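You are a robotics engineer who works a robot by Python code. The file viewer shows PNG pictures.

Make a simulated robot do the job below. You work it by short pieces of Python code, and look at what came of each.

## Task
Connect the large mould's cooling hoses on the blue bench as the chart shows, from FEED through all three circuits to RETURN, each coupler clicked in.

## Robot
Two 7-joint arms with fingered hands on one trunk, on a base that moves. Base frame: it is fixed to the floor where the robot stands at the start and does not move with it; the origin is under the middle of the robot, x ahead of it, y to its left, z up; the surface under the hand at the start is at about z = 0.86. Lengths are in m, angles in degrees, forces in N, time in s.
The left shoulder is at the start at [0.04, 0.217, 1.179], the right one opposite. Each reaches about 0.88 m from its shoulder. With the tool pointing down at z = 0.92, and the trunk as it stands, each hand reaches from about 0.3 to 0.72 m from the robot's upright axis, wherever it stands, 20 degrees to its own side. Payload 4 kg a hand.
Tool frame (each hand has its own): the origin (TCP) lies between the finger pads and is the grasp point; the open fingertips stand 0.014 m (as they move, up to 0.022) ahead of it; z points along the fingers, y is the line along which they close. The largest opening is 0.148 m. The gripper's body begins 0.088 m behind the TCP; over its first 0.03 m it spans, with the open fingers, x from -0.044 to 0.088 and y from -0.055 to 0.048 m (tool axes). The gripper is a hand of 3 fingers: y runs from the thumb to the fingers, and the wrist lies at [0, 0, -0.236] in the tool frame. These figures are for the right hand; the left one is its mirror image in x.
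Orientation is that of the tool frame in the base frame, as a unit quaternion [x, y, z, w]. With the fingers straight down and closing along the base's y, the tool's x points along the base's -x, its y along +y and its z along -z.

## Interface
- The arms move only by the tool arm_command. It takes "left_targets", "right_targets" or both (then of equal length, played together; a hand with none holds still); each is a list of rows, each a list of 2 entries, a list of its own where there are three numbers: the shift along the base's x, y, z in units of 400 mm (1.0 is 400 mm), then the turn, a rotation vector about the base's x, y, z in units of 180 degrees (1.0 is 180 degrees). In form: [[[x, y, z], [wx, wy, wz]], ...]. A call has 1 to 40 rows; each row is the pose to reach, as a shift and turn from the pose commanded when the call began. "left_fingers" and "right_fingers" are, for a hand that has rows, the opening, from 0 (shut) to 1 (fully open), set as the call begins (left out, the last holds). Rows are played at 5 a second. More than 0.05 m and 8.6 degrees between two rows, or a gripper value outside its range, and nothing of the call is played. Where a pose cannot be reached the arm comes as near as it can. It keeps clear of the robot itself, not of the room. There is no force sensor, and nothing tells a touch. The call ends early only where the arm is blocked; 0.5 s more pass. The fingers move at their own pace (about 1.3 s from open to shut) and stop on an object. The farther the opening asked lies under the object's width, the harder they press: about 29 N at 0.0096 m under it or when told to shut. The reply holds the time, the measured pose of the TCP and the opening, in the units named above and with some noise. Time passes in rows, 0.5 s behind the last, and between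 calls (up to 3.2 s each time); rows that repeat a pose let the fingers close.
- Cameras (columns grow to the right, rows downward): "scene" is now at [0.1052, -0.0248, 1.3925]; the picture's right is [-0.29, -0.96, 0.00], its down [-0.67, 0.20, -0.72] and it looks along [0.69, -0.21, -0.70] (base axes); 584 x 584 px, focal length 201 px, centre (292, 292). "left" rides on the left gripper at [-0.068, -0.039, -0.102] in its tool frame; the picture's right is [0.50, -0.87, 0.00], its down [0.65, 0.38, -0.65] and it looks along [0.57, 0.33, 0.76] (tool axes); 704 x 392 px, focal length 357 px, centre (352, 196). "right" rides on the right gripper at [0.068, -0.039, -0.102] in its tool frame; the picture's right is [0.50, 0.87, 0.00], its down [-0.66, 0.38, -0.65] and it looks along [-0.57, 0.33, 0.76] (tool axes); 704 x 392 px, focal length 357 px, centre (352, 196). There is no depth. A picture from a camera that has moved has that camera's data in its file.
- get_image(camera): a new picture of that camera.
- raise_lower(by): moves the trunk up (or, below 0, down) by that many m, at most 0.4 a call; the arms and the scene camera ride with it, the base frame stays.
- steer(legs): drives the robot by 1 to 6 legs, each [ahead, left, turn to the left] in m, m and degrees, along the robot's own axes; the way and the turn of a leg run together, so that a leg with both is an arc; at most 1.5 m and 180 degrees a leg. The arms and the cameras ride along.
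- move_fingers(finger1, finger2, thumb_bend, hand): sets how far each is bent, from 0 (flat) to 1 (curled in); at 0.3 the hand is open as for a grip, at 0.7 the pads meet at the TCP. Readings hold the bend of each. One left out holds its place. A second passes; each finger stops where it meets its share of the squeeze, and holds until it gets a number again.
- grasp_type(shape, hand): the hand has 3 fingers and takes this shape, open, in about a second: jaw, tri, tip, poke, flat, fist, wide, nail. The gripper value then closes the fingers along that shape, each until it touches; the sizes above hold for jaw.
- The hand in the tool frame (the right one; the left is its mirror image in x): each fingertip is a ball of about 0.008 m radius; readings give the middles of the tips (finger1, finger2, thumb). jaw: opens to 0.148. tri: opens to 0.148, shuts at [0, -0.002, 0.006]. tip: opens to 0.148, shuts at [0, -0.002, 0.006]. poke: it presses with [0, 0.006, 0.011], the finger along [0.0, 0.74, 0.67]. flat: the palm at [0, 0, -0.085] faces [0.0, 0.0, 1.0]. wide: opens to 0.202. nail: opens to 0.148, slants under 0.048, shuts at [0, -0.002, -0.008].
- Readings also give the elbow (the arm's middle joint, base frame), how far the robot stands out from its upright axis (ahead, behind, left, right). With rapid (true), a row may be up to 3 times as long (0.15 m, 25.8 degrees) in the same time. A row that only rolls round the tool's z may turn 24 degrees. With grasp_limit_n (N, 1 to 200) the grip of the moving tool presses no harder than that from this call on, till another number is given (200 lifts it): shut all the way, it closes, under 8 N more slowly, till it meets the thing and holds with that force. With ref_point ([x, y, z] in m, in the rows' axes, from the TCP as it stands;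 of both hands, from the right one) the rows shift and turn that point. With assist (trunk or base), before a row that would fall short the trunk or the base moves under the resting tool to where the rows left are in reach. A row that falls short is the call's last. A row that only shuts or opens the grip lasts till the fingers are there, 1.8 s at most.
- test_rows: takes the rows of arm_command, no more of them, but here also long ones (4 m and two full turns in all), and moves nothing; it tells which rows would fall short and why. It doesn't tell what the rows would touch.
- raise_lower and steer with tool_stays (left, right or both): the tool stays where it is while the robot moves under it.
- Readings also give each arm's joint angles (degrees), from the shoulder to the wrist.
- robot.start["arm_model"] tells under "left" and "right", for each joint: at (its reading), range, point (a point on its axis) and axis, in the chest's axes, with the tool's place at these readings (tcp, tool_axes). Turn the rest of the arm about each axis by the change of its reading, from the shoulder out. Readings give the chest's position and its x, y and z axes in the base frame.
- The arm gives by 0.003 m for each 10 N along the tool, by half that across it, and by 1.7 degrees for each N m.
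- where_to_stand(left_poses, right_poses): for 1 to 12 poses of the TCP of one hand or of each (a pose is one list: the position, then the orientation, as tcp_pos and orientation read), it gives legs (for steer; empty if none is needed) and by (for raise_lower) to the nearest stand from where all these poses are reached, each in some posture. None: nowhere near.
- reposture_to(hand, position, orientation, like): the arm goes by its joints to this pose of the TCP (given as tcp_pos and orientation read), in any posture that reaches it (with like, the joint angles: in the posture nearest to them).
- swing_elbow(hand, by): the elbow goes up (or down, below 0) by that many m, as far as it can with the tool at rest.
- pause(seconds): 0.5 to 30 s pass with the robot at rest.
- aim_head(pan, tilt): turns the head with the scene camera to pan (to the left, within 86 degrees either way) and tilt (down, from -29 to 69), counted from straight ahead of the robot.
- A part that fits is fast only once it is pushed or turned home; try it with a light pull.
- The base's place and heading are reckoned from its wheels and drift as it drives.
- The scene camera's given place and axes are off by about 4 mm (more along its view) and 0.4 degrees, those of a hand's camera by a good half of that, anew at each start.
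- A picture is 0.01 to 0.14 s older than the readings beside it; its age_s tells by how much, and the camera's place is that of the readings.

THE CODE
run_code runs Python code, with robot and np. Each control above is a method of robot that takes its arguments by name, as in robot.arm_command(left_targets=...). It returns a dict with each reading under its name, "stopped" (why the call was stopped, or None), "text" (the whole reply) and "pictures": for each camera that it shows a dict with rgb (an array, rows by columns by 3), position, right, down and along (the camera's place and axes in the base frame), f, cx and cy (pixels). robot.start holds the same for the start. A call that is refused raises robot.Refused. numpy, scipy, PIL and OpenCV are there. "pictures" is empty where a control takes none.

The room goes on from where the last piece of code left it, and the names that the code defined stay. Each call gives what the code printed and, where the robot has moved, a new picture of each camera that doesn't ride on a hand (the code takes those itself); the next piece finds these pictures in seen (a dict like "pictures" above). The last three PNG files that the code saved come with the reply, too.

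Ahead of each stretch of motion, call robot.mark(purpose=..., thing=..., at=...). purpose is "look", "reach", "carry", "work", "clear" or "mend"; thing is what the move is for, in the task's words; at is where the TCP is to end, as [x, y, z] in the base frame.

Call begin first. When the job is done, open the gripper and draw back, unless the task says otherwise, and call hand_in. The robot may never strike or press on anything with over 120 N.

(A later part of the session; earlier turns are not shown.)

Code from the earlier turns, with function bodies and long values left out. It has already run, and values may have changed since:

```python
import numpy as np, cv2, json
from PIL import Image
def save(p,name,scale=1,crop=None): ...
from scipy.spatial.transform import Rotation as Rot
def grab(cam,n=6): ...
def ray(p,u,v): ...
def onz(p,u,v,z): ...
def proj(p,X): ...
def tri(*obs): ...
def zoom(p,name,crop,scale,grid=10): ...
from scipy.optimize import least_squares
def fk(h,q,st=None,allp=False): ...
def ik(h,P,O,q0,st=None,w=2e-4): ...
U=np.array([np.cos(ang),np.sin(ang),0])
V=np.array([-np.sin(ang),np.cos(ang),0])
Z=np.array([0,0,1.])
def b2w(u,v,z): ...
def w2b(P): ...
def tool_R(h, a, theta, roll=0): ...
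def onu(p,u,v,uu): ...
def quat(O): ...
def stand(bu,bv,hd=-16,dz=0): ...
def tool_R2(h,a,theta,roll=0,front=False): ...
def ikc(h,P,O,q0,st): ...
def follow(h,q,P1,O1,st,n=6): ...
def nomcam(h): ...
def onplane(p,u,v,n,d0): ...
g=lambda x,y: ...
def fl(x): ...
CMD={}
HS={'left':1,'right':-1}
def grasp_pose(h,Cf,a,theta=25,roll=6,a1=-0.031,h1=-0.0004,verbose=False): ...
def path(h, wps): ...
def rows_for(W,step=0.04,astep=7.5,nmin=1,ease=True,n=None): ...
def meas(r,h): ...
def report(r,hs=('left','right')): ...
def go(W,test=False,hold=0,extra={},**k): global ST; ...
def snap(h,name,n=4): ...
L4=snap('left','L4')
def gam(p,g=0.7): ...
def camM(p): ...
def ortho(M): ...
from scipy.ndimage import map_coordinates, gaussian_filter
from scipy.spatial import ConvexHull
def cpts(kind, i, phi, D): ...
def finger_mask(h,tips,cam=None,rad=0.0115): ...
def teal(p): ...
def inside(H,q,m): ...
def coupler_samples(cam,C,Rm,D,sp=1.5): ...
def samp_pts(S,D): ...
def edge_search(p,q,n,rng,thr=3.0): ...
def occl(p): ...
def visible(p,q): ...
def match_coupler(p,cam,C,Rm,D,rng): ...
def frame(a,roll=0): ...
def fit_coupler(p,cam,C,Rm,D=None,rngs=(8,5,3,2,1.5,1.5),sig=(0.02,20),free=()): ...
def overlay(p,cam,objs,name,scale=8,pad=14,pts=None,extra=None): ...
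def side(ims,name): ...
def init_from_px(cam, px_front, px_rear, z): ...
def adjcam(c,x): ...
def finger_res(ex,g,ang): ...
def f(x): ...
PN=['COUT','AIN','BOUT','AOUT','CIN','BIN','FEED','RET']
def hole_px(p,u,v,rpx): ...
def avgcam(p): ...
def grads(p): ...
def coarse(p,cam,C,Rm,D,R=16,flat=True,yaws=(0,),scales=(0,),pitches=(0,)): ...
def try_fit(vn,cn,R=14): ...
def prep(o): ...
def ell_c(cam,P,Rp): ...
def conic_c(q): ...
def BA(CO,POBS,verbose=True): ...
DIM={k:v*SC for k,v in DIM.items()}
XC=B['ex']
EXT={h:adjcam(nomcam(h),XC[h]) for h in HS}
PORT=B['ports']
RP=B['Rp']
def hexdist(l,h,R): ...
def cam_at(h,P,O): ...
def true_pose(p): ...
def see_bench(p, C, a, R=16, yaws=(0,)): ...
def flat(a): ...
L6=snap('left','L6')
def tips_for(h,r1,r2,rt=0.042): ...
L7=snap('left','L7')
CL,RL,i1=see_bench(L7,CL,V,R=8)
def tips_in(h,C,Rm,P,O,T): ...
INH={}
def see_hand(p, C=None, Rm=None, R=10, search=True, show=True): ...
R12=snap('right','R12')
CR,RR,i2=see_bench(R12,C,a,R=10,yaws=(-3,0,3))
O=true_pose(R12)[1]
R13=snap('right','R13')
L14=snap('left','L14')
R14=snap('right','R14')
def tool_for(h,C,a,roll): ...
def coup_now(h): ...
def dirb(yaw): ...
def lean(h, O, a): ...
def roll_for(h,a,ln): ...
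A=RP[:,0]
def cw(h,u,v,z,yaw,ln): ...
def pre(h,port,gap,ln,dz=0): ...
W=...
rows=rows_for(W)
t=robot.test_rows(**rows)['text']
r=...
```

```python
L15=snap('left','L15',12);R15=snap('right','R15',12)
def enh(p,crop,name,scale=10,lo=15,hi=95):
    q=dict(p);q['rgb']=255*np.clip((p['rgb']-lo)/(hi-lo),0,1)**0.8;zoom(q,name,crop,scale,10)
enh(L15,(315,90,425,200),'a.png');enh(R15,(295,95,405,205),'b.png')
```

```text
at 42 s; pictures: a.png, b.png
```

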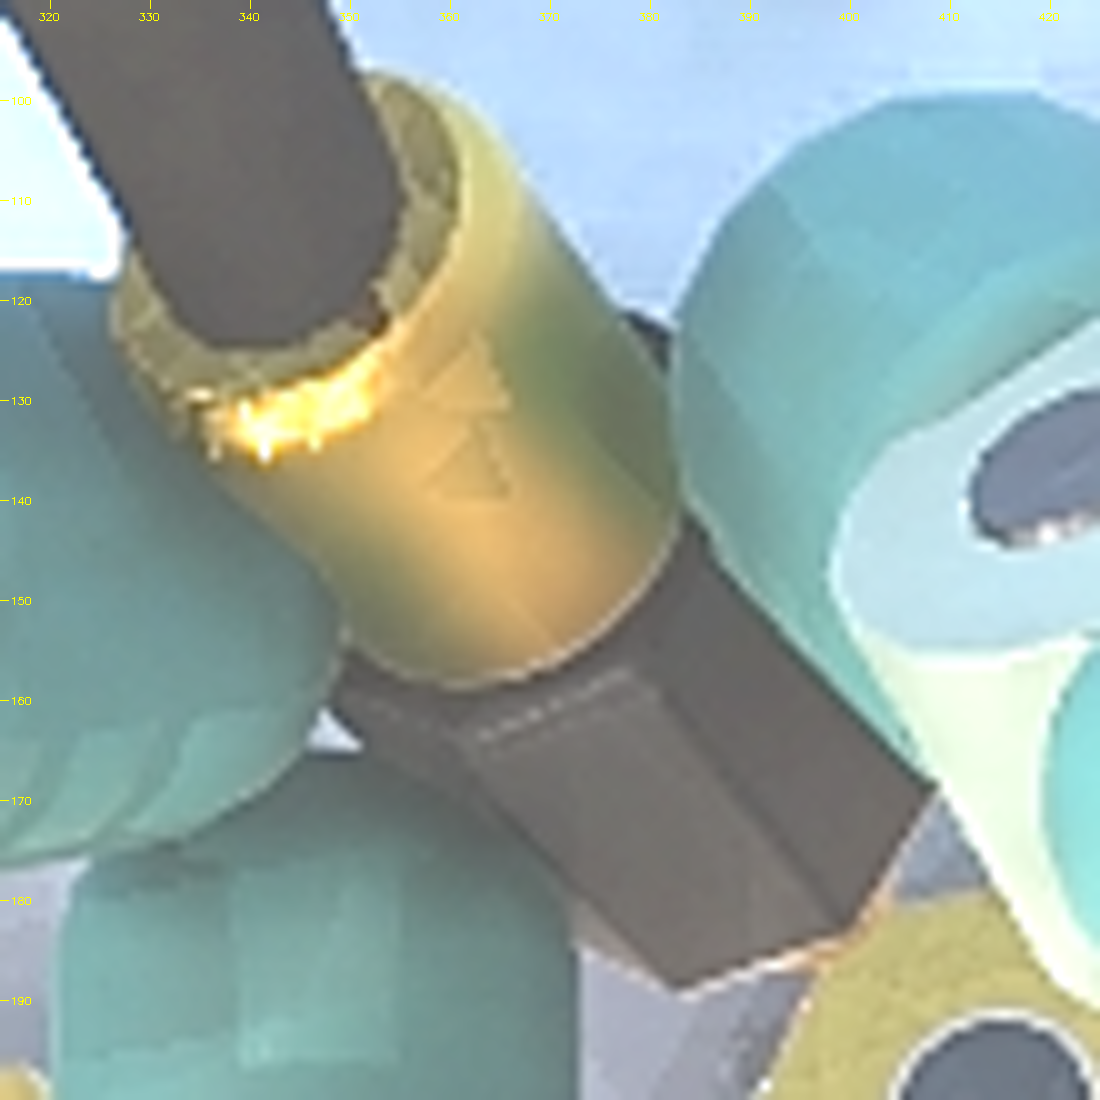

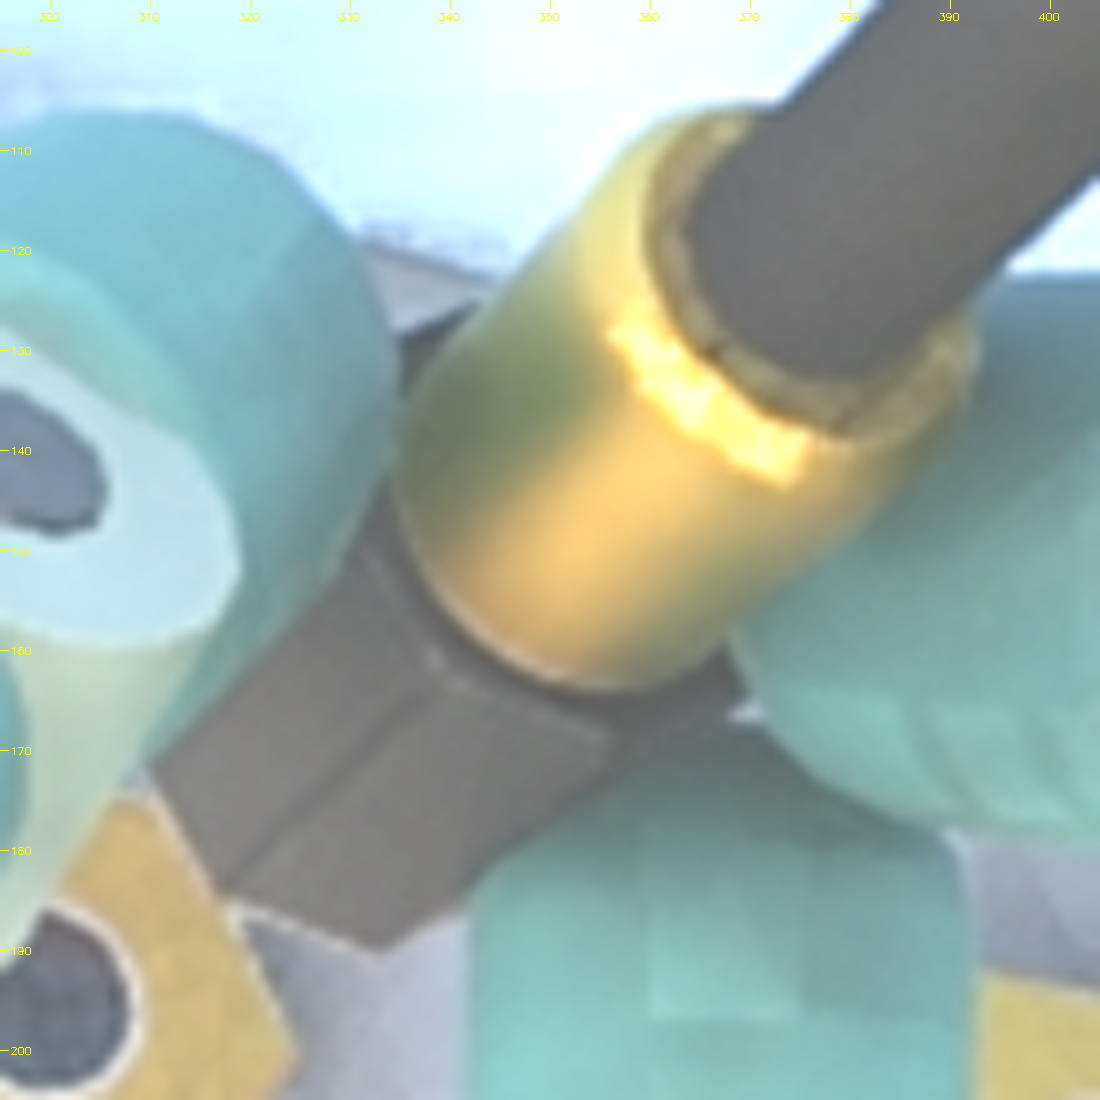

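```python
_cs_old=coupler_samples
def coupler_samples(cam,C,Rm,D,sp=1.5):
    S=_cs_old(cam,C,Rm,D,sp);out=[]
    ph=np.radians(7.5*np.arange(48));I,Ph=np.meshgrid(np.arange(3),ph,indexing='ij');I=I.ravel();Ph=Ph.ravel()
    q=proj(cam,C+cpts('f',I,Ph,D)@Rm.T);vs=ConvexHull(q).vertices
    oc=Rm.T@(cam['position']-C);az=np.arctan2(oc[2],oc[1])
    for a,b in zip(vs,np.roll(vs,-1)):
        if min(I[a],I[b])>0 and min(np.cos(Ph[a]-az),np.cos(Ph[b]-az))>-0.55:
            L=np.linalg.norm(q[b]-q[a]);n=np.array([q[b,1]-q[a,1],q[a,0]-q[b,0]])/L
            out.append(('f',I[a],Ph[a],I[b],Ph[b],0.5,n[0],n[1],*(q[a]+q[b])/2,'fe'))
    return np.concatenate([S,np.array(out,dtype=object)]) if out else S
RH=0.0047
def port_fit(p,names=PN,rh=None,rngs=(6,4,2.5,1.5,1.2),free_r=False,verbose=True):
    h=p['cam'];cam0=adjcam(avgcam(p),XC[h]);x=np.zeros(7);rh=rh or RH
    y=gaussian_filter(p['rgb'].astype(float)[...,:2].mean(2),0.5);an=np.radians(np.arange(0,360,7.5));rg=np.stack([0*an,np.cos(an),np.sin(an)],1)@RP.T
    oc=teal(p)|finger_mask(h,p['st'][h+'_fingertips'],rad=0.0092)
    if 'inh' in p:
        C,Rm=p['inh'];I,Ph=np.meshgrid(np.arange(4),np.radians(22.5+45*np.arange(8)));q=proj(EXT[h],C+cpts('s',I.ravel(),Ph.ravel(),DIM)@Rm.T)
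        m=np.zeros_like(oc);cv2.fillConvexPoly(m,cv2.convexHull(q.astype(np.int32)),1);oc=oc|cv2.dilate(m,np.ones((7,7)))
    use=[k for k in names if np.linalg.norm(PORT[k]-cam0['position'])<0.26]
    for it,rng in enumerate(rngs):
        cam=adjcam(cam0,x[:6]);O_=[]
        for k in use:
            q=proj(cam,PORT[k]+rg*(rh+x[6]*1e-3));tg=np.roll(q,-1,0)-np.roll(q,1,0);n=np.stack([tg[:,1],-tg[:,0]],1);n/=np.linalg.norm(n,axis=1)[:,None];n*=np.sign(((q-q.mean(0))*n).sum(1))[:,None]
            ts=np.arange(-rng-0.5,rng+0.51,0.125);got=[]
            for i in range(len(q)):
                u,v=q[i]
                if not(4<u<700 and 4<v<388) or oc[int(v),int(u)]: continue
                P=q[i]+ts[:,None]*n[i];I=map_coordinates(y,[P[:,1]-0.5,P[:,0]-0.5],order=1);g=I[8:]-I[:-8];tt=ts[4:-4];j=g.argmax()
                if g[j]<7 or j in (0,len(g)-1): continue
                w=np.clip(g-0.6*g[j],0,None)*(np.abs(tt-tt[j])<1.2);got.append((k,i,q[i]+n[i]*(w@tt)/w.sum(),n[i]))
            if len(got)>=14: O_+=got
        Pk=np.array([PORT[o[0]] for o in O_]);Rk=np.array([rg[o[1]] for o in O_]);E=np.array([o[2] for o in O_]);N=np.array([o[3] for o in O_])
        def f(x): return np.r_[((proj(adjcam(cam0,x[:6]),Pk+Rk*(rh+x[6]*1e-3))-E)*N).sum(1)/0.6,x/np.array([1.2,1.2,1.2,0.2,0.2,0.2,0.3 if free_r else 0.04])]
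        s=least_squares(f,x,loss='soft_l1' if it<2 else 'cauchy',f_scale=1.0);x=s.x
    res=s.fun[:len(E)]*0.6
    if verbose: print(h,'cam shift',x.round(2),{k:(sum(o[0]==k for o in O_),round(float(np.sqrt(np.mean(res[[o[0]==k for o in O_]]**2))),2)) for k in use if any(o[0]==k for o in O_)})
    p['pobs']=O_
    return adjcam(cam0,x[:6])
def rel(p,port,cam):
    h=p['cam'];C,Rm=p['inh'];M=camM(cam)@camM(EXT[h]).T;P=cam['position']-M@EXT[h]['position']
    Cw=P+M@C;a=M@Rm[:,0];tip=Cw+a*DIM['nose'];d=RP.T@(tip-PORT[port])*1e3;ar=RP.T@a
    print(h,port,'nose tip (ahead,left,up) mm',d.round(2),'yaw %.1f pitch %.1f'%(np.degrees(np.arctan2(ar[1],ar[0])),np.degrees(np.arcsin(ar[2]))),'| tcp-cmd',(RP.T@(P-p['cmd'][0])*1e3).round(1))
    return P,M,d
i1=see_hand(L15,search=False);i2=see_hand(R15,search=False);side([i1,i2],'a.png')
for p,k in ((L15,'AOUT'),(R15,'BIN')):
    cam=port_fit(p,free_r=True);rel(p,k,cam);rel(p,k,adjcam(avgcam(p),XC[p['cam']]))
    im=cv2.resize(gam(p)['rgb'][130:270].astype(np.uint8),None,fx=2.5,fy=2.5,interpolation=cv2.INTER_CUBIC)
    for o in p['pobs']: cv2.circle(im,(int(o[2][0]*2.5),int((o[2][1]-130)*2.5)),1,(0,255,0),-1)
    Image.fromarray(im).save(p['cam'][0]+'.png')
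```

```text
left in hand [19.1  -6.84 22.09] axis [0.9201 0.0401 0.3897] | world yaw -1.0 pitch 1.0 roll -11.6 n 106 rms 0.41
    tips [[-31.1, -12.3, 3.7], [-15.4, -13.5, 9.6], [-22.4, 14.2, 1.5]] [0.68, 0.69, 0.68]
right in hand [-17.27  -4.55  20.93] axis [-0.8988  0.0224  0.4378] | world yaw 1.4 pitch 0.7 roll 10.8 n 100 rms 0.29
    tips [[-30.7, -12.4, 2.0], [-14.7, -13.2, 9.8], [-20.7, 13.8, 1.0]] [0.68, 0.68, 0.68]
left cam shift [ 0.17 -0.31  0.62  0.06  0.    0.05  0.21] {'AOUT': (48, 0.2), 'CIN': (48, 0.16)}
left AOUT nose tip (ahead,left,up) mm [-24.44  -0.54  -2.06] yaw -1.2 pitch 1.0 | tcp-cmd [-0.2  0.3 -1.7]
left AOUT nose tip (ahead,left,up) mm [-24.87  -0.51  -1.41] yaw -1.2 pitch 1.0 | tcp-cmd [-0.6  0.3 -1.1]
right cam shift [ 0.13 -0.02 -0.12  0.    0.03  0.01  0.06] {'CIN': (48, 0.11), 'BIN': (37, 0.15)}
right BIN nose tip (ahead,left,up) mm [-23.51   1.68  -0.7 ] yaw 1.2 pitch 0.7 | tcp-cmd [ 0.8  0.8 -0.4]
right BIN nose tip (ahead,left,up) mm [-23.3    1.53  -0.71] yaw 1.2 pitch 0.7 | tcp-cmd [ 1.   0.7 -0.4]
at 42 s; pictures: a.png, l.png, r.png
```

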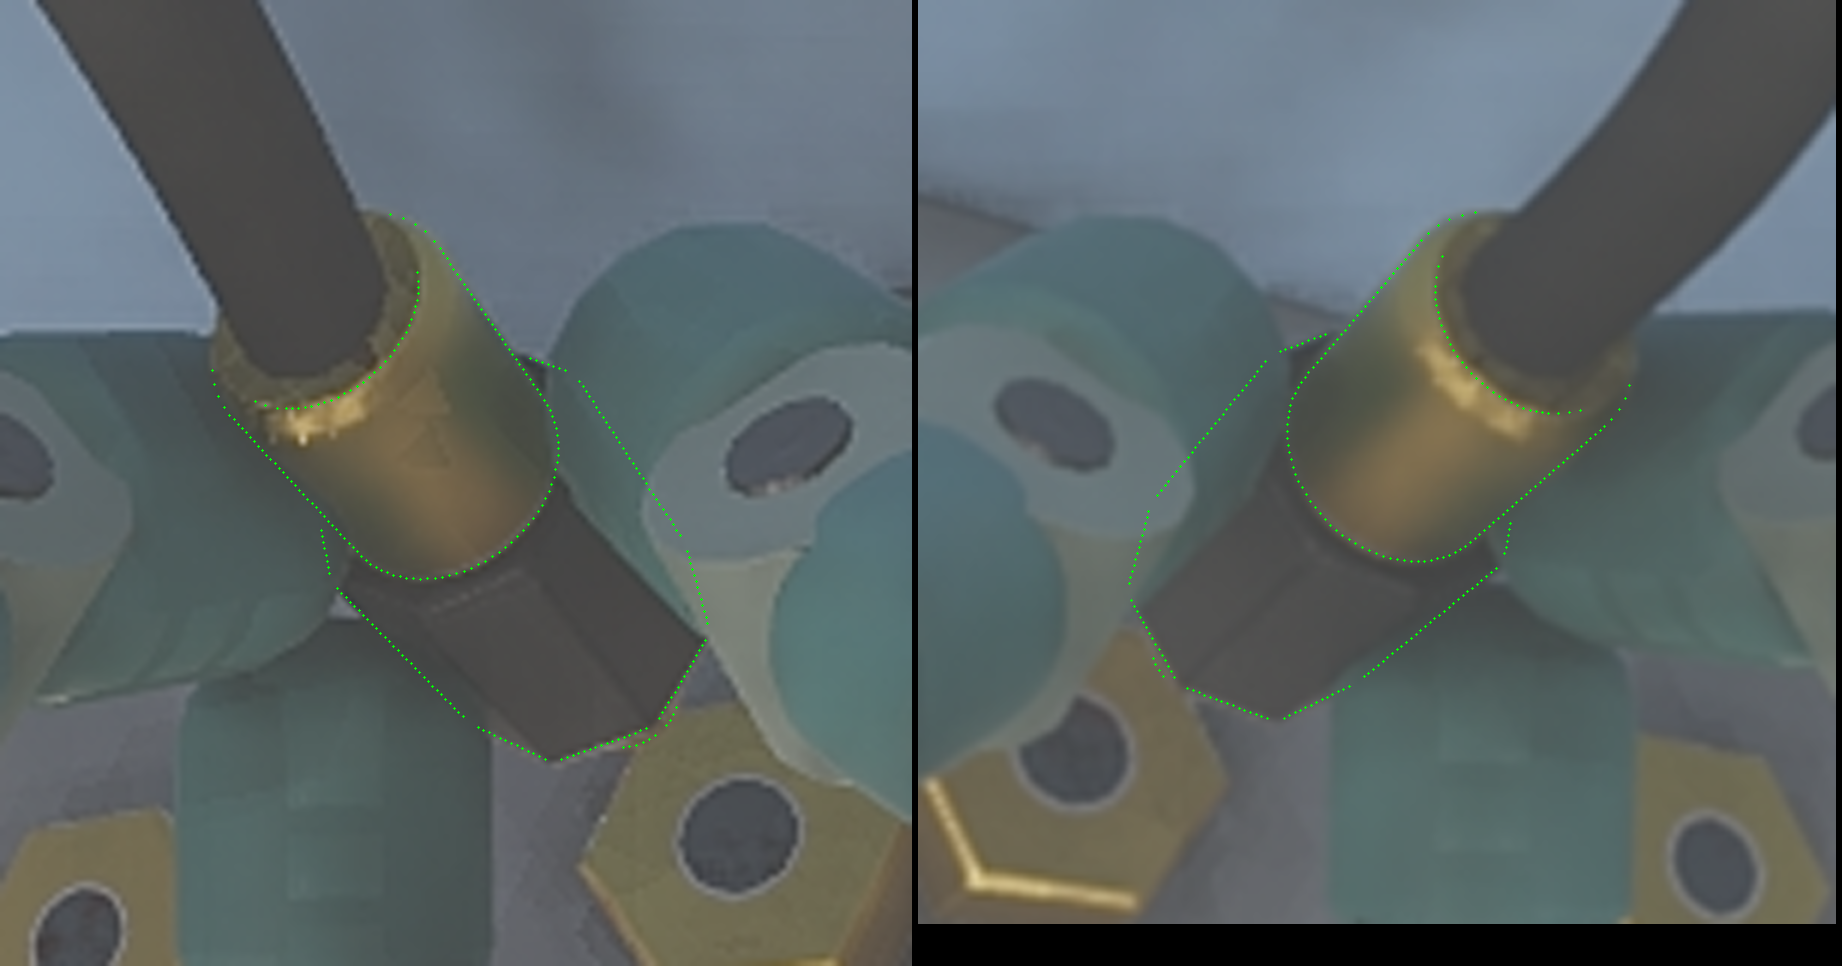

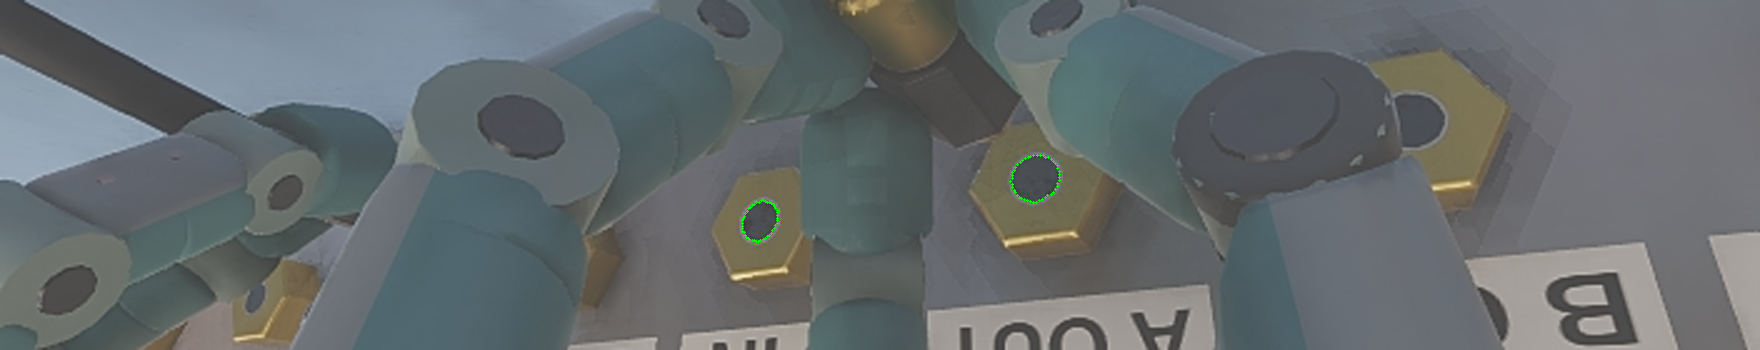

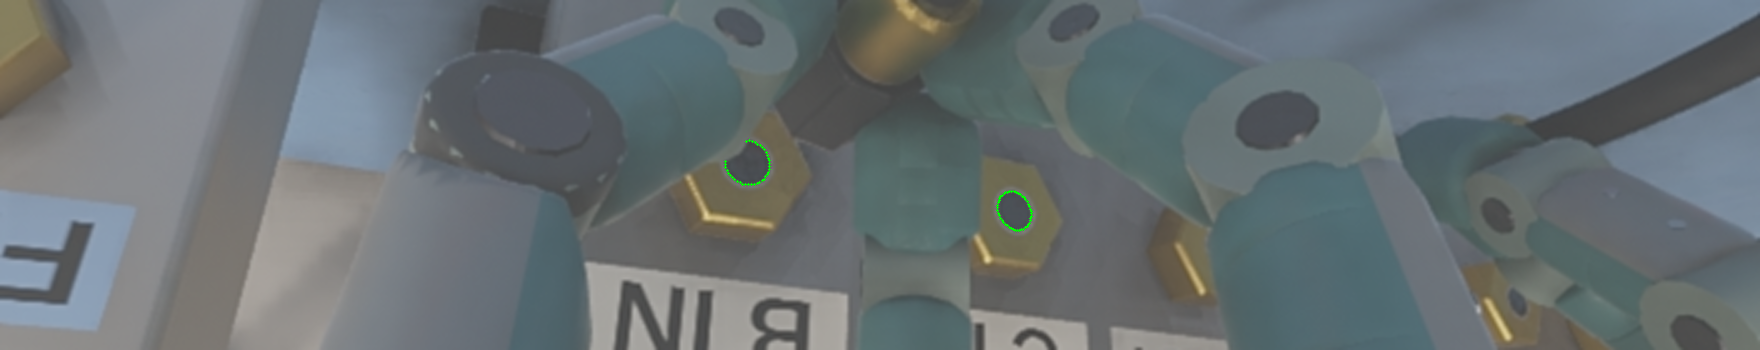

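```python
_mc=match_coupler
SKIP=set()
def match_coupler(p,cam,C,Rm,D,rng):
    S,e,n=_mc(p,cam,C,Rm,D,rng)
    if len(S)==0: return S,e,n
    k=np.array([t not in SKIP for t in S[:,10]]);return S[k],e[k],n[k]
for p in (L15,R15,L14,R14,L7,R12):
    h=p['cam'];C0,R0_=p['inh'] if 'inh' in p else (None,None)
    if C0 is None:
        C_,R_,_=see_bench(p,*( (CL,V) if h=='left' else (CR,RR[:,0])),R=6);O=true_pose(p)[1];C0,R0_=O.T@(C_-p['cmd'][0]),O.T@R_
    for sk in ((),('no',),('no','fe'),('no','fr'),('no','fj'),('no','fo')):
        SKIP=set(sk);C,Rm,D,I=fit_coupler(p,EXT[h],C0,R0_,rngs=(2,1.5,1.5),sig=(0.006,[15,10,10]))
        tags=I['S'][:,10];print(h,sk,((C+Rm[:,0]*DIM['nose'])*1e3).round(2),Rm[:,0],round(I['rms'],2),{t:(int((tags==t).sum()),round(float(I['res'][tags==t].mean()),2),round(float(I['res'][tags==t].std()),2)) for t in sorted(set(tags))} if len(sk)<2 else '')
SKIP=set()
```

```text
left () [29.52 -6.37 26.51] [0.9203 0.0399 0.3891] 0.4 {'fe': (9, 0.45, 0.32), 'fj': (21, 0.03, 0.47), 'fo': (20, -0.12, 0.35), 'fr': (19, 0.06, 0.45), 'no': (1, -0.43, 0.0), 'so': (35, -0.0, 0.27)}
left ('no',) [29.47 -6.4  26.49] [0.92   0.0397 0.3899] 0.4 {'fe': (9, 0.46, 0.33), 'fj': (21, 0.03, 0.47), 'fo': (20, -0.12, 0.35), 'fr': (19, 0.08, 0.45), 'so': (35, -0.01, 0.26)}
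left ('no', 'fe') [28.69 -6.65 25.7 ] [0.917  0.0399 0.3968] 0.36 
left ('no', 'fr') [29.63 -6.3  26.78] [0.9191 0.041  0.392 ] 0.35 
left ('no', 'fj') [30.45 -6.17 27.48] [0.9247 0.0378 0.3789] 0.38 
left ('no', 'fo') [29.64 -6.34 26.67] [0.9206 0.0384 0.3886] 0.4 
right () [-27.4   -4.3   25.87] [-0.8988  0.0224  0.4378] 0.29 {'fe': (7, 0.06, 0.16), 'fj': (20, -0.23, 0.14), 'fo': (23, -0.11, 0.4), 'fr': (19, 0.15, 0.25), 'so': (31, 0.12, 0.18)}
right ('no',) [-27.39  -4.31  25.87] [-0.8988  0.0222  0.4378] 0.3 {'fe': (7, 0.05, 0.16), 'fj': (20, -0.23, 0.14), 'fo': (23, -0.11, 0.4), 'fr': (19, 0.15, 0.26), 'so': (31, 0.12, 0.18)}
right ('no', 'fe') [-27.27  -4.34  25.73] [-0.8983  0.0225  0.4388] 0.3 
right ('no', 'fr') [-27.16  -4.34  25.83] [-0.8951  0.024   0.4453] 0.26 
right ('no', 'fj') [-27.75  -4.17  26.29] [-0.9008  0.0215  0.4337] 0.29 
right ('no', 'fo') [-27.47  -4.28  25.95] [-0.8992  0.022   0.4371] 0.24 
left () [29.64 -6.81 26.28] [0.9188 0.018  0.3944] 0.39 {'fe': (9, 0.48, 0.28), 'fj': (18, 0.0, 0.39), 'fo': (20, -0.14, 0.31), 'fr': (19, -0.01, 0.46), 'no': (10, 0.09, 0.13), 'so': (28, 0.07, 0.37)}
left ('no',) [30.05 -6.83 26.58] [0.9211 0.0149 0.389 ] 0.43 {'fe': (9, 0.38, 0.26), 'fj': (18, -0.02, 0.42), 'fo': (21, -0.15, 0.32), 'fr': (18, -0.02, 0.41), 'so': (31, 0.05, 0.47)}
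left ('no', 'fe') [29.09 -7.08 25.7 ] [0.9168 0.0162 0.399 ] 0.38 
left ('no', 'fr') [30.01 -6.86 26.72] [0.9193 0.0149 0.3933] 0.41 
left ('no', 'fj') [30.75 -6.91 27.44] [0.9236 0.0083 0.3832] 0.48 
left ('no', 'fo') [30.31 -6.81 26.89] [0.9219 0.0129 0.3873] 0.44 
right () [-27.32  -4.94  25.29] [-0.8986 -0.0006  0.4388] 0.36 {'fe': (7, 0.14, 0.12), 'fj': (17, 0.03, 0.43), 'fo': (21, -0.24, 0.34), 'fr': (18, -0.01, 0.37), 'no': (6, 0.04, 0.19), 'so': (33, 0.05, 0.34)}
right ('no',) [-27.36  -4.99  25.31] [-0.8987 -0.0018  0.4385] 0.39 {'fe': (7, 0.12, 0.12), 'fj': (17, 0.05, 0.44), 'fo': (21, -0.25, 0.33), 'fr': (19, -0.04, 0.42), 'so': (34, 0.04, 0.35)}
right ('no', 'fe') [-27.12  -5.06  25.03] [-0.8982 -0.0012  0.4396] 0.4 
right ('no', 'fr') [-27.22  -5.04  25.21] [-0.8975 -0.0014  0.441 ] 0.38 
right ('no', 'fj') [-27.53  -5.04  25.53] [-0.8992 -0.004   0.4375] 0.39 
right ('no', 'fo') [-27.56  -4.93  25.52] [-0.8998 -0.0026  0.4363] 0.36 
left coupler [0.5517 0.1625 0.8688] axis [-0.0248  0.9997  0.0092] n 137 rms 0.22 track mm [0.1 0.8 0.5]
left () [ 29.53 -15.48  23.  ] [ 0.9038 -0.0942  0.4175] 0.23 {'fe': (9, 0.34, 0.28), 'fj': (23, -0.14, 0.15), 'fo': (42, -0.13, 0.26), 'fr': (18, 0.1, 0.19), 'no': (8, -0.02, 0.07), 'so': (87, 0.07, 0.17)}
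left ('no',) [ 29.52 -15.48  23.  ] [ 0.9037 -0.0941  0.4178] 0.24 {'fe': (9, 0.34, 0.28), 'fj': (23, -0.14, 0.15), 'fo': (42, -0.12, 0.26), 'fr': (18, 0.1, 0.19), 'so': (87, 0.07, 0.17)}
left ('no', 'fe') [ 29.39 -15.49  22.86] [ 0.9033 -0.0935  0.4187] 0.22 
left ('no', 'fr') [ 29.53 -15.43  23.16] [ 0.9019 -0.0924  0.4219] 0.23 
left ('no', 'fj') [ 29.58 -15.47  23.07] [ 0.904  -0.0947  0.417 ] 0.24 
left ('no', 'fo') [ 29.83 -15.44  23.31] [ 0.9048 -0.0956  0.415 ] 0.22 
right coupler [ 0.5666 -0.3583  0.8685] axis [ 0.0932 -0.9956  0.0113] n 115 rms 0.27 track mm [-0.2 -1.   0.8]
right () [-28.28 -14.65  21.77] [-0.9056 -0.1006  0.412 ] 0.27 {'fe': (6, 0.32, 0.16), 'fj': (22, 0.05, 0.36), 'fo': (30, -0.06, 0.27), 'fr': (17, -0.07, 0.38), 'no': (12, 0.07, 0.11), 'so': (70, -0.03, 0.19)}
right ('no',) [-28.33 -14.67  21.77] [-0.9061 -0.1014  0.4108] 0.28 {'fe': (6, 0.3, 0.17), 'fj': (22, 0.05, 0.36), 'fo': (30, -0.08, 0.28), 'fr': (17, -0.1, 0.37), 'so': (70, -0.02, 0.18)}
right ('no', 'fe') [-28.22 -14.68  21.64] [-0.9059 -0.1007  0.4113] 0.27 
right ('no', 'fr') [-28.33 -14.67  21.77] [-0.9061 -0.1015  0.4107] 0.26 
right ('no', 'fj') [-28.36 -14.66  21.81] [-0.906  -0.1014  0.4109] 0.26 
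right ('no', 'fo') [-28.41 -14.66  21.85] [-0.9063 -0.102   0.4101] 0.27
at 42 s; pictures: none, as the robot has not moved
```

```python
HD=np.array([0.0150,0.010,0.001]);RH=0.00485
def hexv(HD):
    an=np.radians(60*np.arange(6));o=[]
    for x,r_ in ((0,HD[0]-HD[2]),(HD[2],HD[0]),(HD[1],HD[0])): o.append(np.stack([x+0*an,r_*np.cos(an),r_*np.sin(an)],1))
    return np.concatenate(o)@RP.T
DONE=set()
def port_fit(p,names=PN,rngs=(6,4,2.5,1.5,1.2),free=False,verbose=True,img=None):
    h=p['cam'];cam0=adjcam(avgcam(p),XC[h]);x=np.zeros(10);im=p['rgb'].astype(float)
    y=gaussian_filter(im[...,:2].mean(2),0.5);ch=gaussian_filter(0.5*(im[...,0]+im[...,1])-im[...,2],0.5)
    ch=ch/np.maximum(gaussian_filter(im.mean(2),0.5),25)*70
    an=np.radians(np.arange(0,360,7.5));rg=np.stack([0*an,np.cos(an),np.sin(an)],1)@RP.T
    oc=teal(p)|finger_mask(h,p['st'][h+'_fingertips'],rad=0.0098)
    if 'inh' in p:
        C,Rm=p['inh'];I,Ph=np.meshgrid(np.arange(4),np.radians(22.5+45*np.arange(8)));q=proj(EXT[h],C+cpts('s',I.ravel(),Ph.ravel(),DIM)@Rm.T)
        m=np.zeros_like(oc);cv2.fillConvexPoly(m,cv2.convexHull(q.astype(np.int32)),1);oc=oc|cv2.dilate(m,np.ones((9,9)))
    use=[k for k in names if np.linalg.norm(PORT[k]-cam0['position'])<0.24]
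    def search(A_,q,n,rng,sgn,thr):
        u,v=q
        if not(4<u<700 and 4<v<388) or oc[int(v),int(u)]: return
        ts=np.arange(-rng-0.5,rng+0.51,0.125);P=q+ts[:,None]*n;I=map_coordinates(A_,[P[:,1]-0.5,P[:,0]-0.5],order=1);g=sgn*(I[8:]-I[:-8]);tt=ts[4:-4];j=g.argmax()
        if g[j]<thr or j in (0,len(g)-1): return
        w=np.clip(g-0.6*g[j],0,None)*(np.abs(tt-tt[j])<1.2);return q+n*(w@tt)/w.sum()
    for it,rng in enumerate(rngs):
        cam=adjcam(cam0,x[:6]);O_=[];H_=[]
        for k in use:
            if k not in DONE:
                q=proj(cam,PORT[k]+rg*(RH+x[6]*1e-3));tg=np.roll(q,-1,0)-np.roll(q,1,0);n=np.stack([tg[:,1],-tg[:,0]],1);n/=np.linalg.norm(n,axis=1)[:,None];n*=np.sign(((q-q.mean(0))*n).sum(1))[:,None]
                got=[(k,i,e,n[i]) for i in range(len(q)) for e in [search(y,q[i],n[i],rng,1,7)] if e is not None]
                if len(got)>=12: O_+=got
            q=proj(cam,PORT[k]+hexv(HD+x[7:]*1e-3));vs=ConvexHull(q).vertices
            for a,b in zip(vs,np.roll(vs,-1)):
                L=np.linalg.norm(q[b]-q[a]);n=np.array([q[b,1]-q[a,1],q[a,0]-q[b,0]])/L
                for t in np.arange(2,L-2,1.5)/L:
                    e=search(ch,q[a]+(q[b]-q[a])*t,n,rng,-1,6)
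                    if e is not None: H_.append((k,a,b,t,e,n))
        E=np.array([o[2] for o in O_]+[o[4] for o in H_]);N=np.array([o[3] for o in O_]+[o[5] for o in H_]);Pk=np.array([PORT[o[0]] for o in O_+H_])
        Rk=np.array([rg[o[1]] for o in O_]).reshape(-1,3);ia=[o[1] for o in H_];ib=[o[2] for o in H_];tt=np.array([o[3] for o in H_])[:,None]
        sg=np.r_[np.full(len(O_),0.6),np.full(len(H_),1.0)]
        def f(x):
            hv=hexv(HD+x[7:]*1e-3);X=Pk+np.concatenate([Rk*(RH+x[6]*1e-3),hv[ia]*(1-tt)+hv[ib]*tt])
            return np.r_[((proj(adjcam(cam0,x[:6]),X)-E)*N).sum(1)/sg,x/np.array([1.2,1.2,1.2,0.2,0.2,0.2]+([0.3,1,2,1] if free else [0.05,0.03,0.05,0.03]))]
        s=least_squares(f,x,loss='soft_l1' if it<2 else 'cauchy',f_scale=0.7);x=s.x
    res=s.fun[:len(E)]*sg;ks=np.array([o[0] for o in O_+H_]);ih=np.arange(len(E))>=len(O_)
    if verbose: print(h,'cam shift',x.round(2),{str(k):(int(((ks==k)&~ih).sum()),int(((ks==k)&ih).sum()),round(float(np.median(np.abs(res[ks==k]))),2)) for k in use if (ks==k).any()})
    cam=adjcam(cam0,x[:6]);p['camw']=cam
    if img:
        o=cv2.resize(gam(p)['rgb'][80:300].astype(np.uint8),None,fx=2.2,fy=2.2,interpolation=cv2.INTER_CUBIC)
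        for e,r_ in zip(E,res): cv2.circle(o,(int(e[0]*2.2),int((e[1]-80)*2.2)),1,(0,255,0) if abs(r_)<0.6 else (255,0,0),-1)
        p['pim']=o
    return cam
def stack(ims,name):
    Ww=max(i.shape[1] for i in ims);Image.fromarray(np.concatenate([np.pad(i,((0,6),(0,Ww-i.shape[1]),(0,0))) for i in ims],0)).save(name)
for p,k in ((L15,'AOUT'),(R15,'BIN')): rel(p,k,port_fit(p,free=True,img=1))
for p in (L4,L6,L7): port_fit(p,free=True)
stack([L15['pim'],R15['pim']],'a.png')
```

```text
left cam shift [-0.14 -0.09  0.32  0.13  0.09  0.03  0.06  0.14 -6.9   0.66] {'BOUT': (0, 55, 0.13), 'AOUT': (48, 50, 0.18), 'CIN': (48, 48, 0.2)}
left AOUT nose tip (ahead,left,up) mm [-24.74  -0.44  -1.93] yaw -1.1 pitch 0.9 | tcp-cmd [-0.5  0.3 -1.5]
right cam shift [-0.32 -0.07  0.13 -0.01  0.16  0.02 -0.09 -0.12 -6.05  0.14] {'CIN': (48, 40, 0.1), 'BIN': (37, 49, 0.1), 'FEED': (0, 23, 0.13)}
right BIN nose tip (ahead,left,up) mm [-23.23   1.72  -0.81] yaw 1.3 pitch 0.7 | tcp-cmd [ 1.   0.8 -0.5]
left cam shift [ 0.08  0.01  0.09 -0.02  0.04  0.03  0.05  0.02 -7.65  0.84] {'CIN': (48, 121, 0.16)}
left cam shift [ 0.38  0.12  0.37  0.01  0.05 -0.03  0.    0.33  0.    0.04] {'CIN': (0, 52, 0.15)}
left cam shift [-0.2  -0.15 -0.11  0.01 -0.02  0.02 -0.    0.16  0.   -0.04] {'CIN': (0, 8, 0.11)}
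at 42 s; pictures: a.png
```

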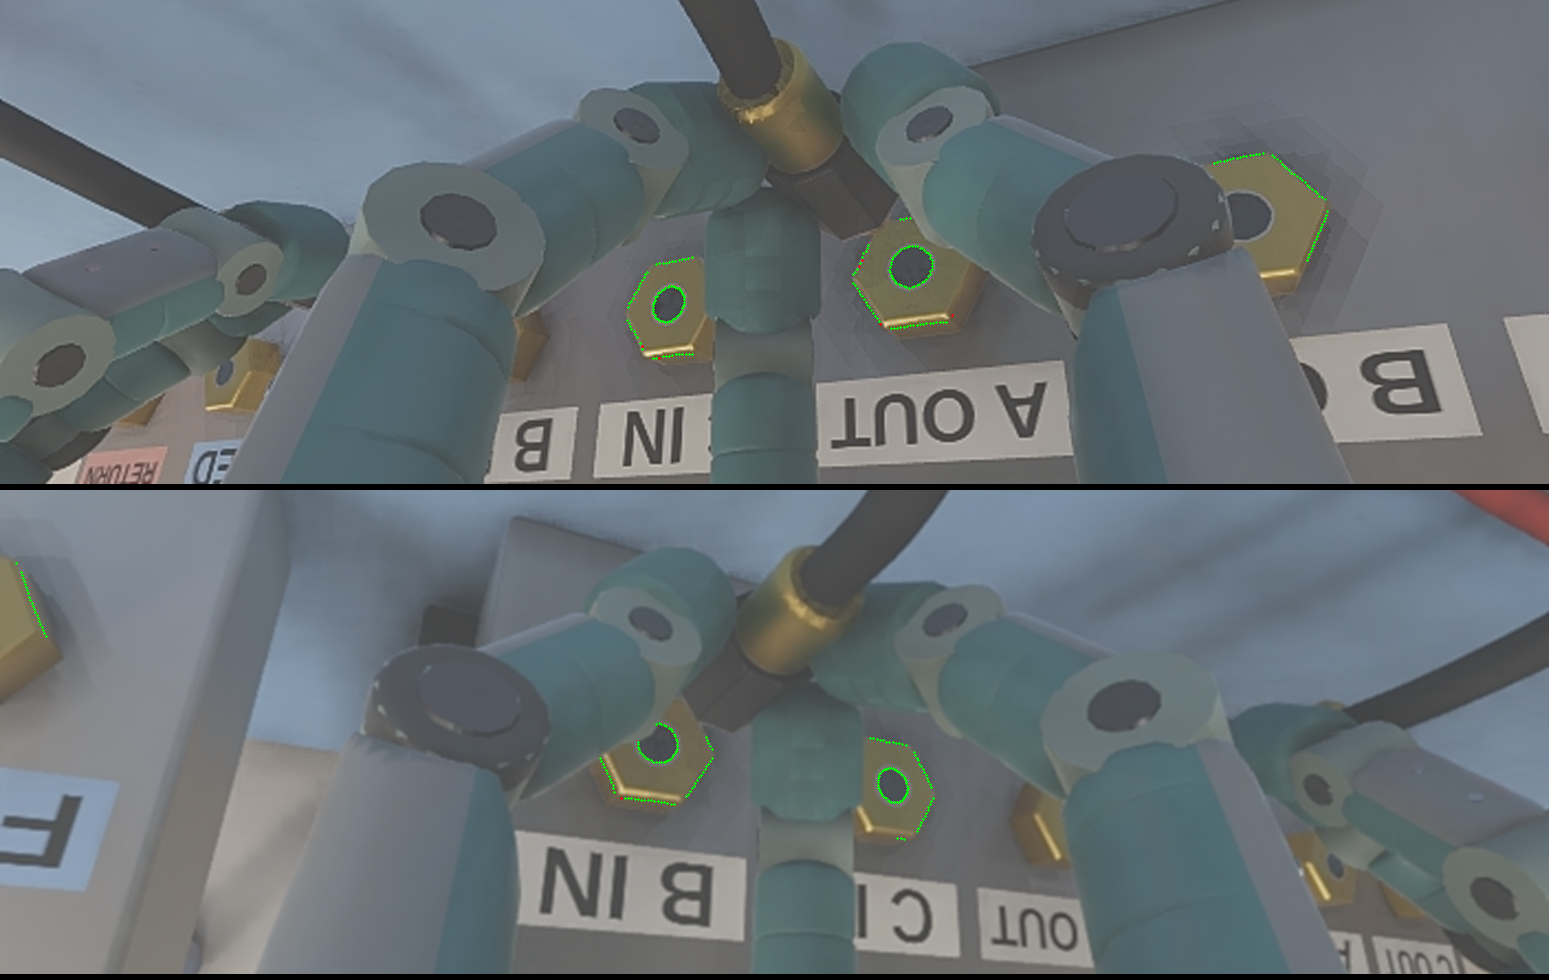

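```python
import inspect
_hv=hexv
src_note='base edges only in the fine stage'
def port_fit(p,names=PN,rngs=(6,4,2.5,1.5,1.2,1.2),free=False,verbose=True,img=None):
    h=p['cam'];cam0=adjcam(avgcam(p),XC[h]);x=np.zeros(10);im=p['rgb'].astype(float)
    y=gaussian_filter(im[...,:2].mean(2),0.5);ch=gaussian_filter(0.5*(im[...,0]+im[...,1])-im[...,2],0.5)
    ch=ch/np.maximum(gaussian_filter(im.mean(2),0.5),25)*70
    an=np.radians(np.arange(0,360,7.5));rg=np.stack([0*an,np.cos(an),np.sin(an)],1)@RP.T
    oc=teal(p)|finger_mask(h,p['st'][h+'_fingertips'],rad=0.0098)
    def cover(cam,C,Rm,k):
        I,Ph=np.meshgrid(np.arange(4 if k=='s' else 3),np.radians(22.5+45*np.arange(8)));q=proj(cam,C+cpts(k,I.ravel(),Ph.ravel(),DIM)@Rm.T)
        m=np.zeros_like(oc);cv2.fillConvexPoly(m,cv2.convexHull(q.astype(np.int32)),1);return cv2.dilate(m,np.ones((9,9)))
    if 'inh' in p: oc=oc|cover(EXT[h],*p['inh'],'s')|cover(EXT[h],*p['inh'],'f')
    use=[k for k in names if np.linalg.norm(PORT[k]-cam0['position'])<0.24]
    for k in use:
        if k in DONE: oc=oc|cover(cam0,PORT[k],RP,'s')|cover(cam0,PORT[k],RP,'f')
    def search(A_,q,n,rng,sgn,thr):
        u,v=q
        if not(4<u<700 and 4<v<388) or oc[int(v),int(u)]: return
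        ts=np.arange(-rng-0.5,rng+0.51,0.125);P=q+ts[:,None]*n;I=map_coordinates(A_,[P[:,1]-0.5,P[:,0]-0.5],order=1);g=sgn*(I[8:]-I[:-8]);tt=ts[4:-4];j=g.argmax()
        if g[j]<thr or j in (0,len(g)-1): return
        w=np.clip(g-0.6*g[j],0,None)*(np.abs(tt-tt[j])<1.2);return q+n*(w@tt)/w.sum()
    for it,rng in enumerate(rngs):
        cam=adjcam(cam0,x[:6]);O_=[];H_=[]
        for k in use:
            if k not in DONE:
                q=proj(cam,PORT[k]+rg*(RH+x[6]*1e-3));tg=np.roll(q,-1,0)-np.roll(q,1,0);n=np.stack([tg[:,1],-tg[:,0]],1);n/=np.linalg.norm(n,axis=1)[:,None];n*=np.sign(((q-q.mean(0))*n).sum(1))[:,None]
                got=[(k,i,e,n[i]) for i in range(len(q)) for e in [search(y,q[i],n[i],rng,1,7)] if e is not None]
                if len(got)>=12: O_+=got
            q=proj(cam,PORT[k]+hexv(HD+x[7:]*1e-3));vs=ConvexHull(q).vertices
            for a,b in zip(vs,np.roll(vs,-1)):
                base=min(a,b)>=12
                if base and rng>2.6: continue
                L=np.linalg.norm(q[b]-q[a]);n=np.array([q[b,1]-q[a,1],q[a,0]-q[b,0]])/L
                for t in np.arange(2,L-2,1.5)/L:
                    e=search(ch,q[a]+(q[b]-q[a])*t,n,rng,-1,3 if base else 6)
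                    if e is not None: H_.append((k,a,b,t,e,n))
        E=np.array([o[2] for o in O_]+[o[4] for o in H_]);N=np.array([o[3] for o in O_]+[o[5] for o in H_]);Pk=np.array([PORT[o[0]] for o in O_+H_])
        Rk=np.array([rg[o[1]] for o in O_]).reshape(-1,3);ia=[o[1] for o in H_];ib=[o[2] for o in H_];tt=np.array([o[3] for o in H_])[:,None]
        sg=np.r_[np.full(len(O_),0.6),np.full(len(H_),1.0)]
        def f(x):
            hv=hexv(HD+x[7:]*1e-3);X=Pk+np.concatenate([Rk*(RH+x[6]*1e-3),hv[ia]*(1-tt)+hv[ib]*tt])
            return np.r_[((proj(adjcam(cam0,x[:6]),X)-E)*N).sum(1)/sg,x/np.array([1.2,1.2,1.2,0.2,0.2,0.2]+([0.3,1,2,1] if free else [0.05,0.05,0.1,0.05]))]
        s=least_squares(f,x,loss='soft_l1' if it<2 else 'cauchy',f_scale=0.7);x=s.x
    res=s.fun[:len(E)]*sg;ks=np.array([o[0] for o in O_+H_]);ih=np.arange(len(E))>=len(O_)
    if verbose: print(h,'cam shift',x.round(2),{str(k):(int(((ks==k)&~ih).sum()),int(((ks==k)&ih).sum()),round(float(np.median(np.abs(res[ks==k]))),2)) for k in use if (ks==k).any()})
    cam=adjcam(cam0,x[:6]);p['camw']=cam
    o=cv2.resize(gam(p)['rgb'][80:300].astype(np.uint8),None,fx=2.2,fy=2.2,interpolation=cv2.INTER_CUBIC)
    for e,r_ in zip(E,res): cv2.circle(o,(int(e[0]*2.2),int((e[1]-80)*2.2)),1,(0,255,0) if abs(r_)<0.6 else (255,0,0),-1)
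    p['pim']=o
    return cam
HD=np.array([0.0150,0.009,0.001])
for p,k in ((L15,'AOUT'),(R15,'BIN')): rel(p,k,port_fit(p,free=True))
port_fit(L4,free=True)
stack([L15['pim'],R15['pim']],'a.png')
```

```text
left cam shift [ 0.06 -0.25  0.48  0.08  0.04  0.04  0.06 -0.19  3.25  0.16] {'BOUT': (0, 55, 0.13), 'AOUT': (48, 68, 0.16), 'CIN': (48, 46, 0.16)}
left AOUT nose tip (ahead,left,up) mm [-24.57  -0.48  -2.02] yaw -1.1 pitch 0.9 | tcp-cmd [-0.3  0.3 -1.6]
right cam shift [-0.35 -0.07  0.14 -0.01  0.17  0.01 -0.09 -0.12 -5.05  0.14] {'CIN': (48, 43, 0.1), 'BIN': (37, 50, 0.1), 'FEED': (0, 23, 0.15)}
right BIN nose tip (ahead,left,up) mm [-23.22   1.72  -0.81] yaw 1.3 pitch 0.7 | tcp-cmd [ 1.   0.8 -0.5]
left cam shift [ 0.24  0.21  0.17  0.02 -0.    0.06  0.05 -0.29  3.16  0.15] {'CIN': (48, 118, 0.19)}
at 42 s; pictures: a.png
```

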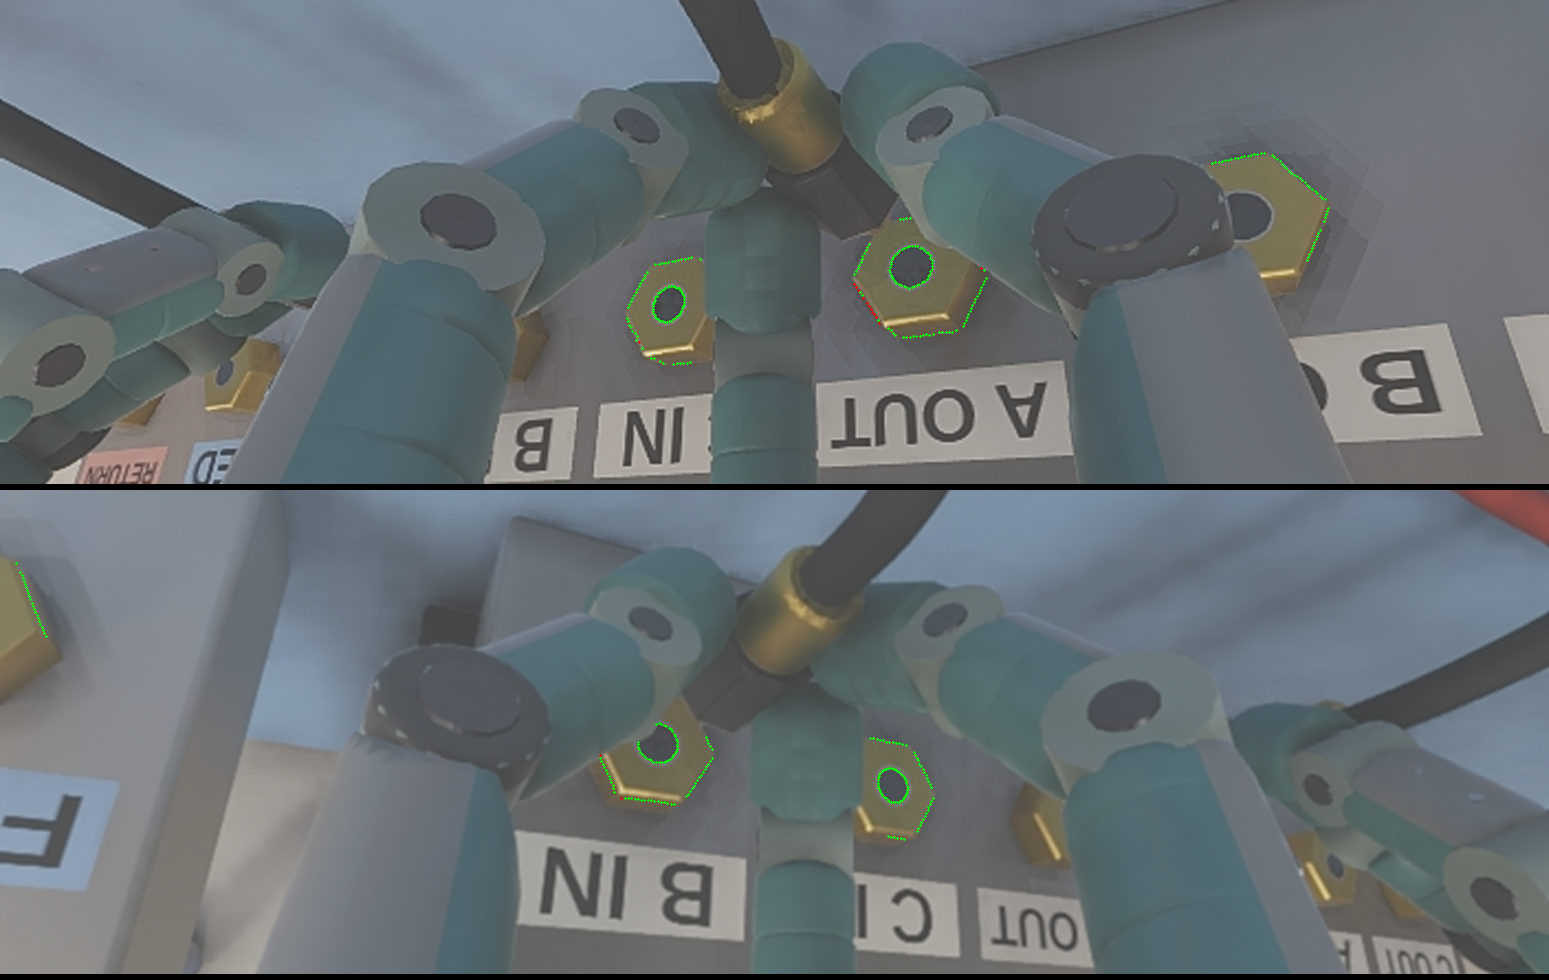

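```python
HD=np.array([0.0148,0.0122,0.00115])
def aim(p,port,ahead,k=1.0,rot=True):
    # commanded pose that puts the nose tip at 'ahead' on the port's axis
    h=p['cam'];P,M,d=rel(p,port,p['camw']);C,Rm=p['inh'];a=M@Rm[:,0]
    dR=Rot.from_rotvec(np.cross(a,A) if rot else np.zeros(3)).as_matrix();M2=dR@M
    P2=PORT[port]+A*ahead-M2@(C+Rm[:,0]*DIM['nose'])
    return P2+k*(p['cmd'][0]-P),dR@p['cmd'][1]
def look(hp,tag,search=False,n=6):
    ims=[];ps={}
    for h,port in hp.items():
        p=snap(h,h[0].upper()+tag,n);ims.append(see_hand(p,search=search));port_fit(p);p['d']=rel(p,port,p['camw'])[2];ps[h]=p
    side(ims,'a.png');stack([p['pim'] for p in ps.values()],'b.png');return ps
HP={'left':'AOUT','right':'BIN'}
for p in (L15,R15): port_fit(p)
W={'left':[aim(L15,'AOUT',-0.004,0.7)],'right':[aim(R15,'BIN',-0.004,0.7)]}
robot.mark(purpose="carry",thing="black hose to A OUT and B IN",at=fl(W['right'][-1][0]))
r=go(W,nmin=3)
ps=look(HP,'16')
```

```text
left cam shift [ 0.07 -0.25  0.5   0.08  0.03  0.04  0.05  0.    0.01  0.  ] {'BOUT': (0, 55, 0.13), 'AOUT': (48, 68, 0.17), 'CIN': (48, 46, 0.15)}
right cam shift [-0.19 -0.02  0.18 -0.    0.12 -0.03 -0.07  0.02  0.   -0.01] {'CIN': (48, 41, 0.11), 'BIN': (37, 52, 0.1), 'FEED': (0, 33, 0.09)}
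left AOUT nose tip (ahead,left,up) mm [-24.56  -0.49  -2.03] yaw -1.1 pitch 0.9 | tcp-cmd [-0.3  0.3 -1.7]
right BIN nose tip (ahead,left,up) mm [-23.2    1.76  -0.79] yaw 1.3 pitch 0.7 | tcp-cmd [ 1.1  0.9 -0.5]
3 rows
left uvz [0.6882 0.1525 0.9352] err mm [ 1.  -0.4 -0.4] rot [-0.23 -0.26 -0.23] q [86, 33, -88, 87, 95, -79, -5]
right uvz [0.6885 0.0287 0.9323] err mm [ 0.5  1.1 -0.3] rot [-0.31  0.04  0.21] q [84, 14, -86, 80, 88, -83, 6]
t 44.4 stopped None chest z 1.1756
left in hand [19.15 -6.73 22.09] axis [0.9209 0.0429 0.3874] | world yaw -0.1 pitch 0.3 roll -12.3 n 112 rms 0.43
    tips [[-31.1, -12.3, 3.6], [-15.4, -13.6, 9.4], [-22.5, 14.3, 1.7]] [0.68, 0.69, 0.68]
left cam shift [-0.4  -0.39 -0.33  0.01 -0.1   0.08  0.08 -0.01 -0.06 -0.  ] {'BOUT': (34, 88, 0.16), 'AOUT': (18, 49, 0.13), 'CIN': (48, 59, 0.14)}
left AOUT nose tip (ahead,left,up) mm [-4.08 -0.9   0.73] yaw -0.4 pitch 0.3 | tcp-cmd [-0.4 -0.4 -0.6]
right in hand [-17.03  -4.87  20.58] axis [-0.8976  0.0165  0.4404] | world yaw -0.0 pitch -0.5 roll 7.1 n 104 rms 0.49
    tips [[-30.4, -12.4, 2.5], [-14.5, -12.8, 10.4], [-20.3, 13.7, -0.1]] [0.68, 0.68, 0.68]
right cam shift [-0.08  0.18  0.25  0.02  0.   -0.08 -0.04  0.02 -0.01 -0.01] {'CIN': (48, 56, 0.11), 'BIN': (17, 40, 0.14), 'FEED': (0, 38, 0.25)}
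right BIN nose tip (ahead,left,up) mm [-4.64 -0.35 -0.22] yaw -0.1 pitch -0.5 | tcp-cmd [ 0.5  0.6 -0.5]
at 44 s; pictures: scene, a.png, b.png
```

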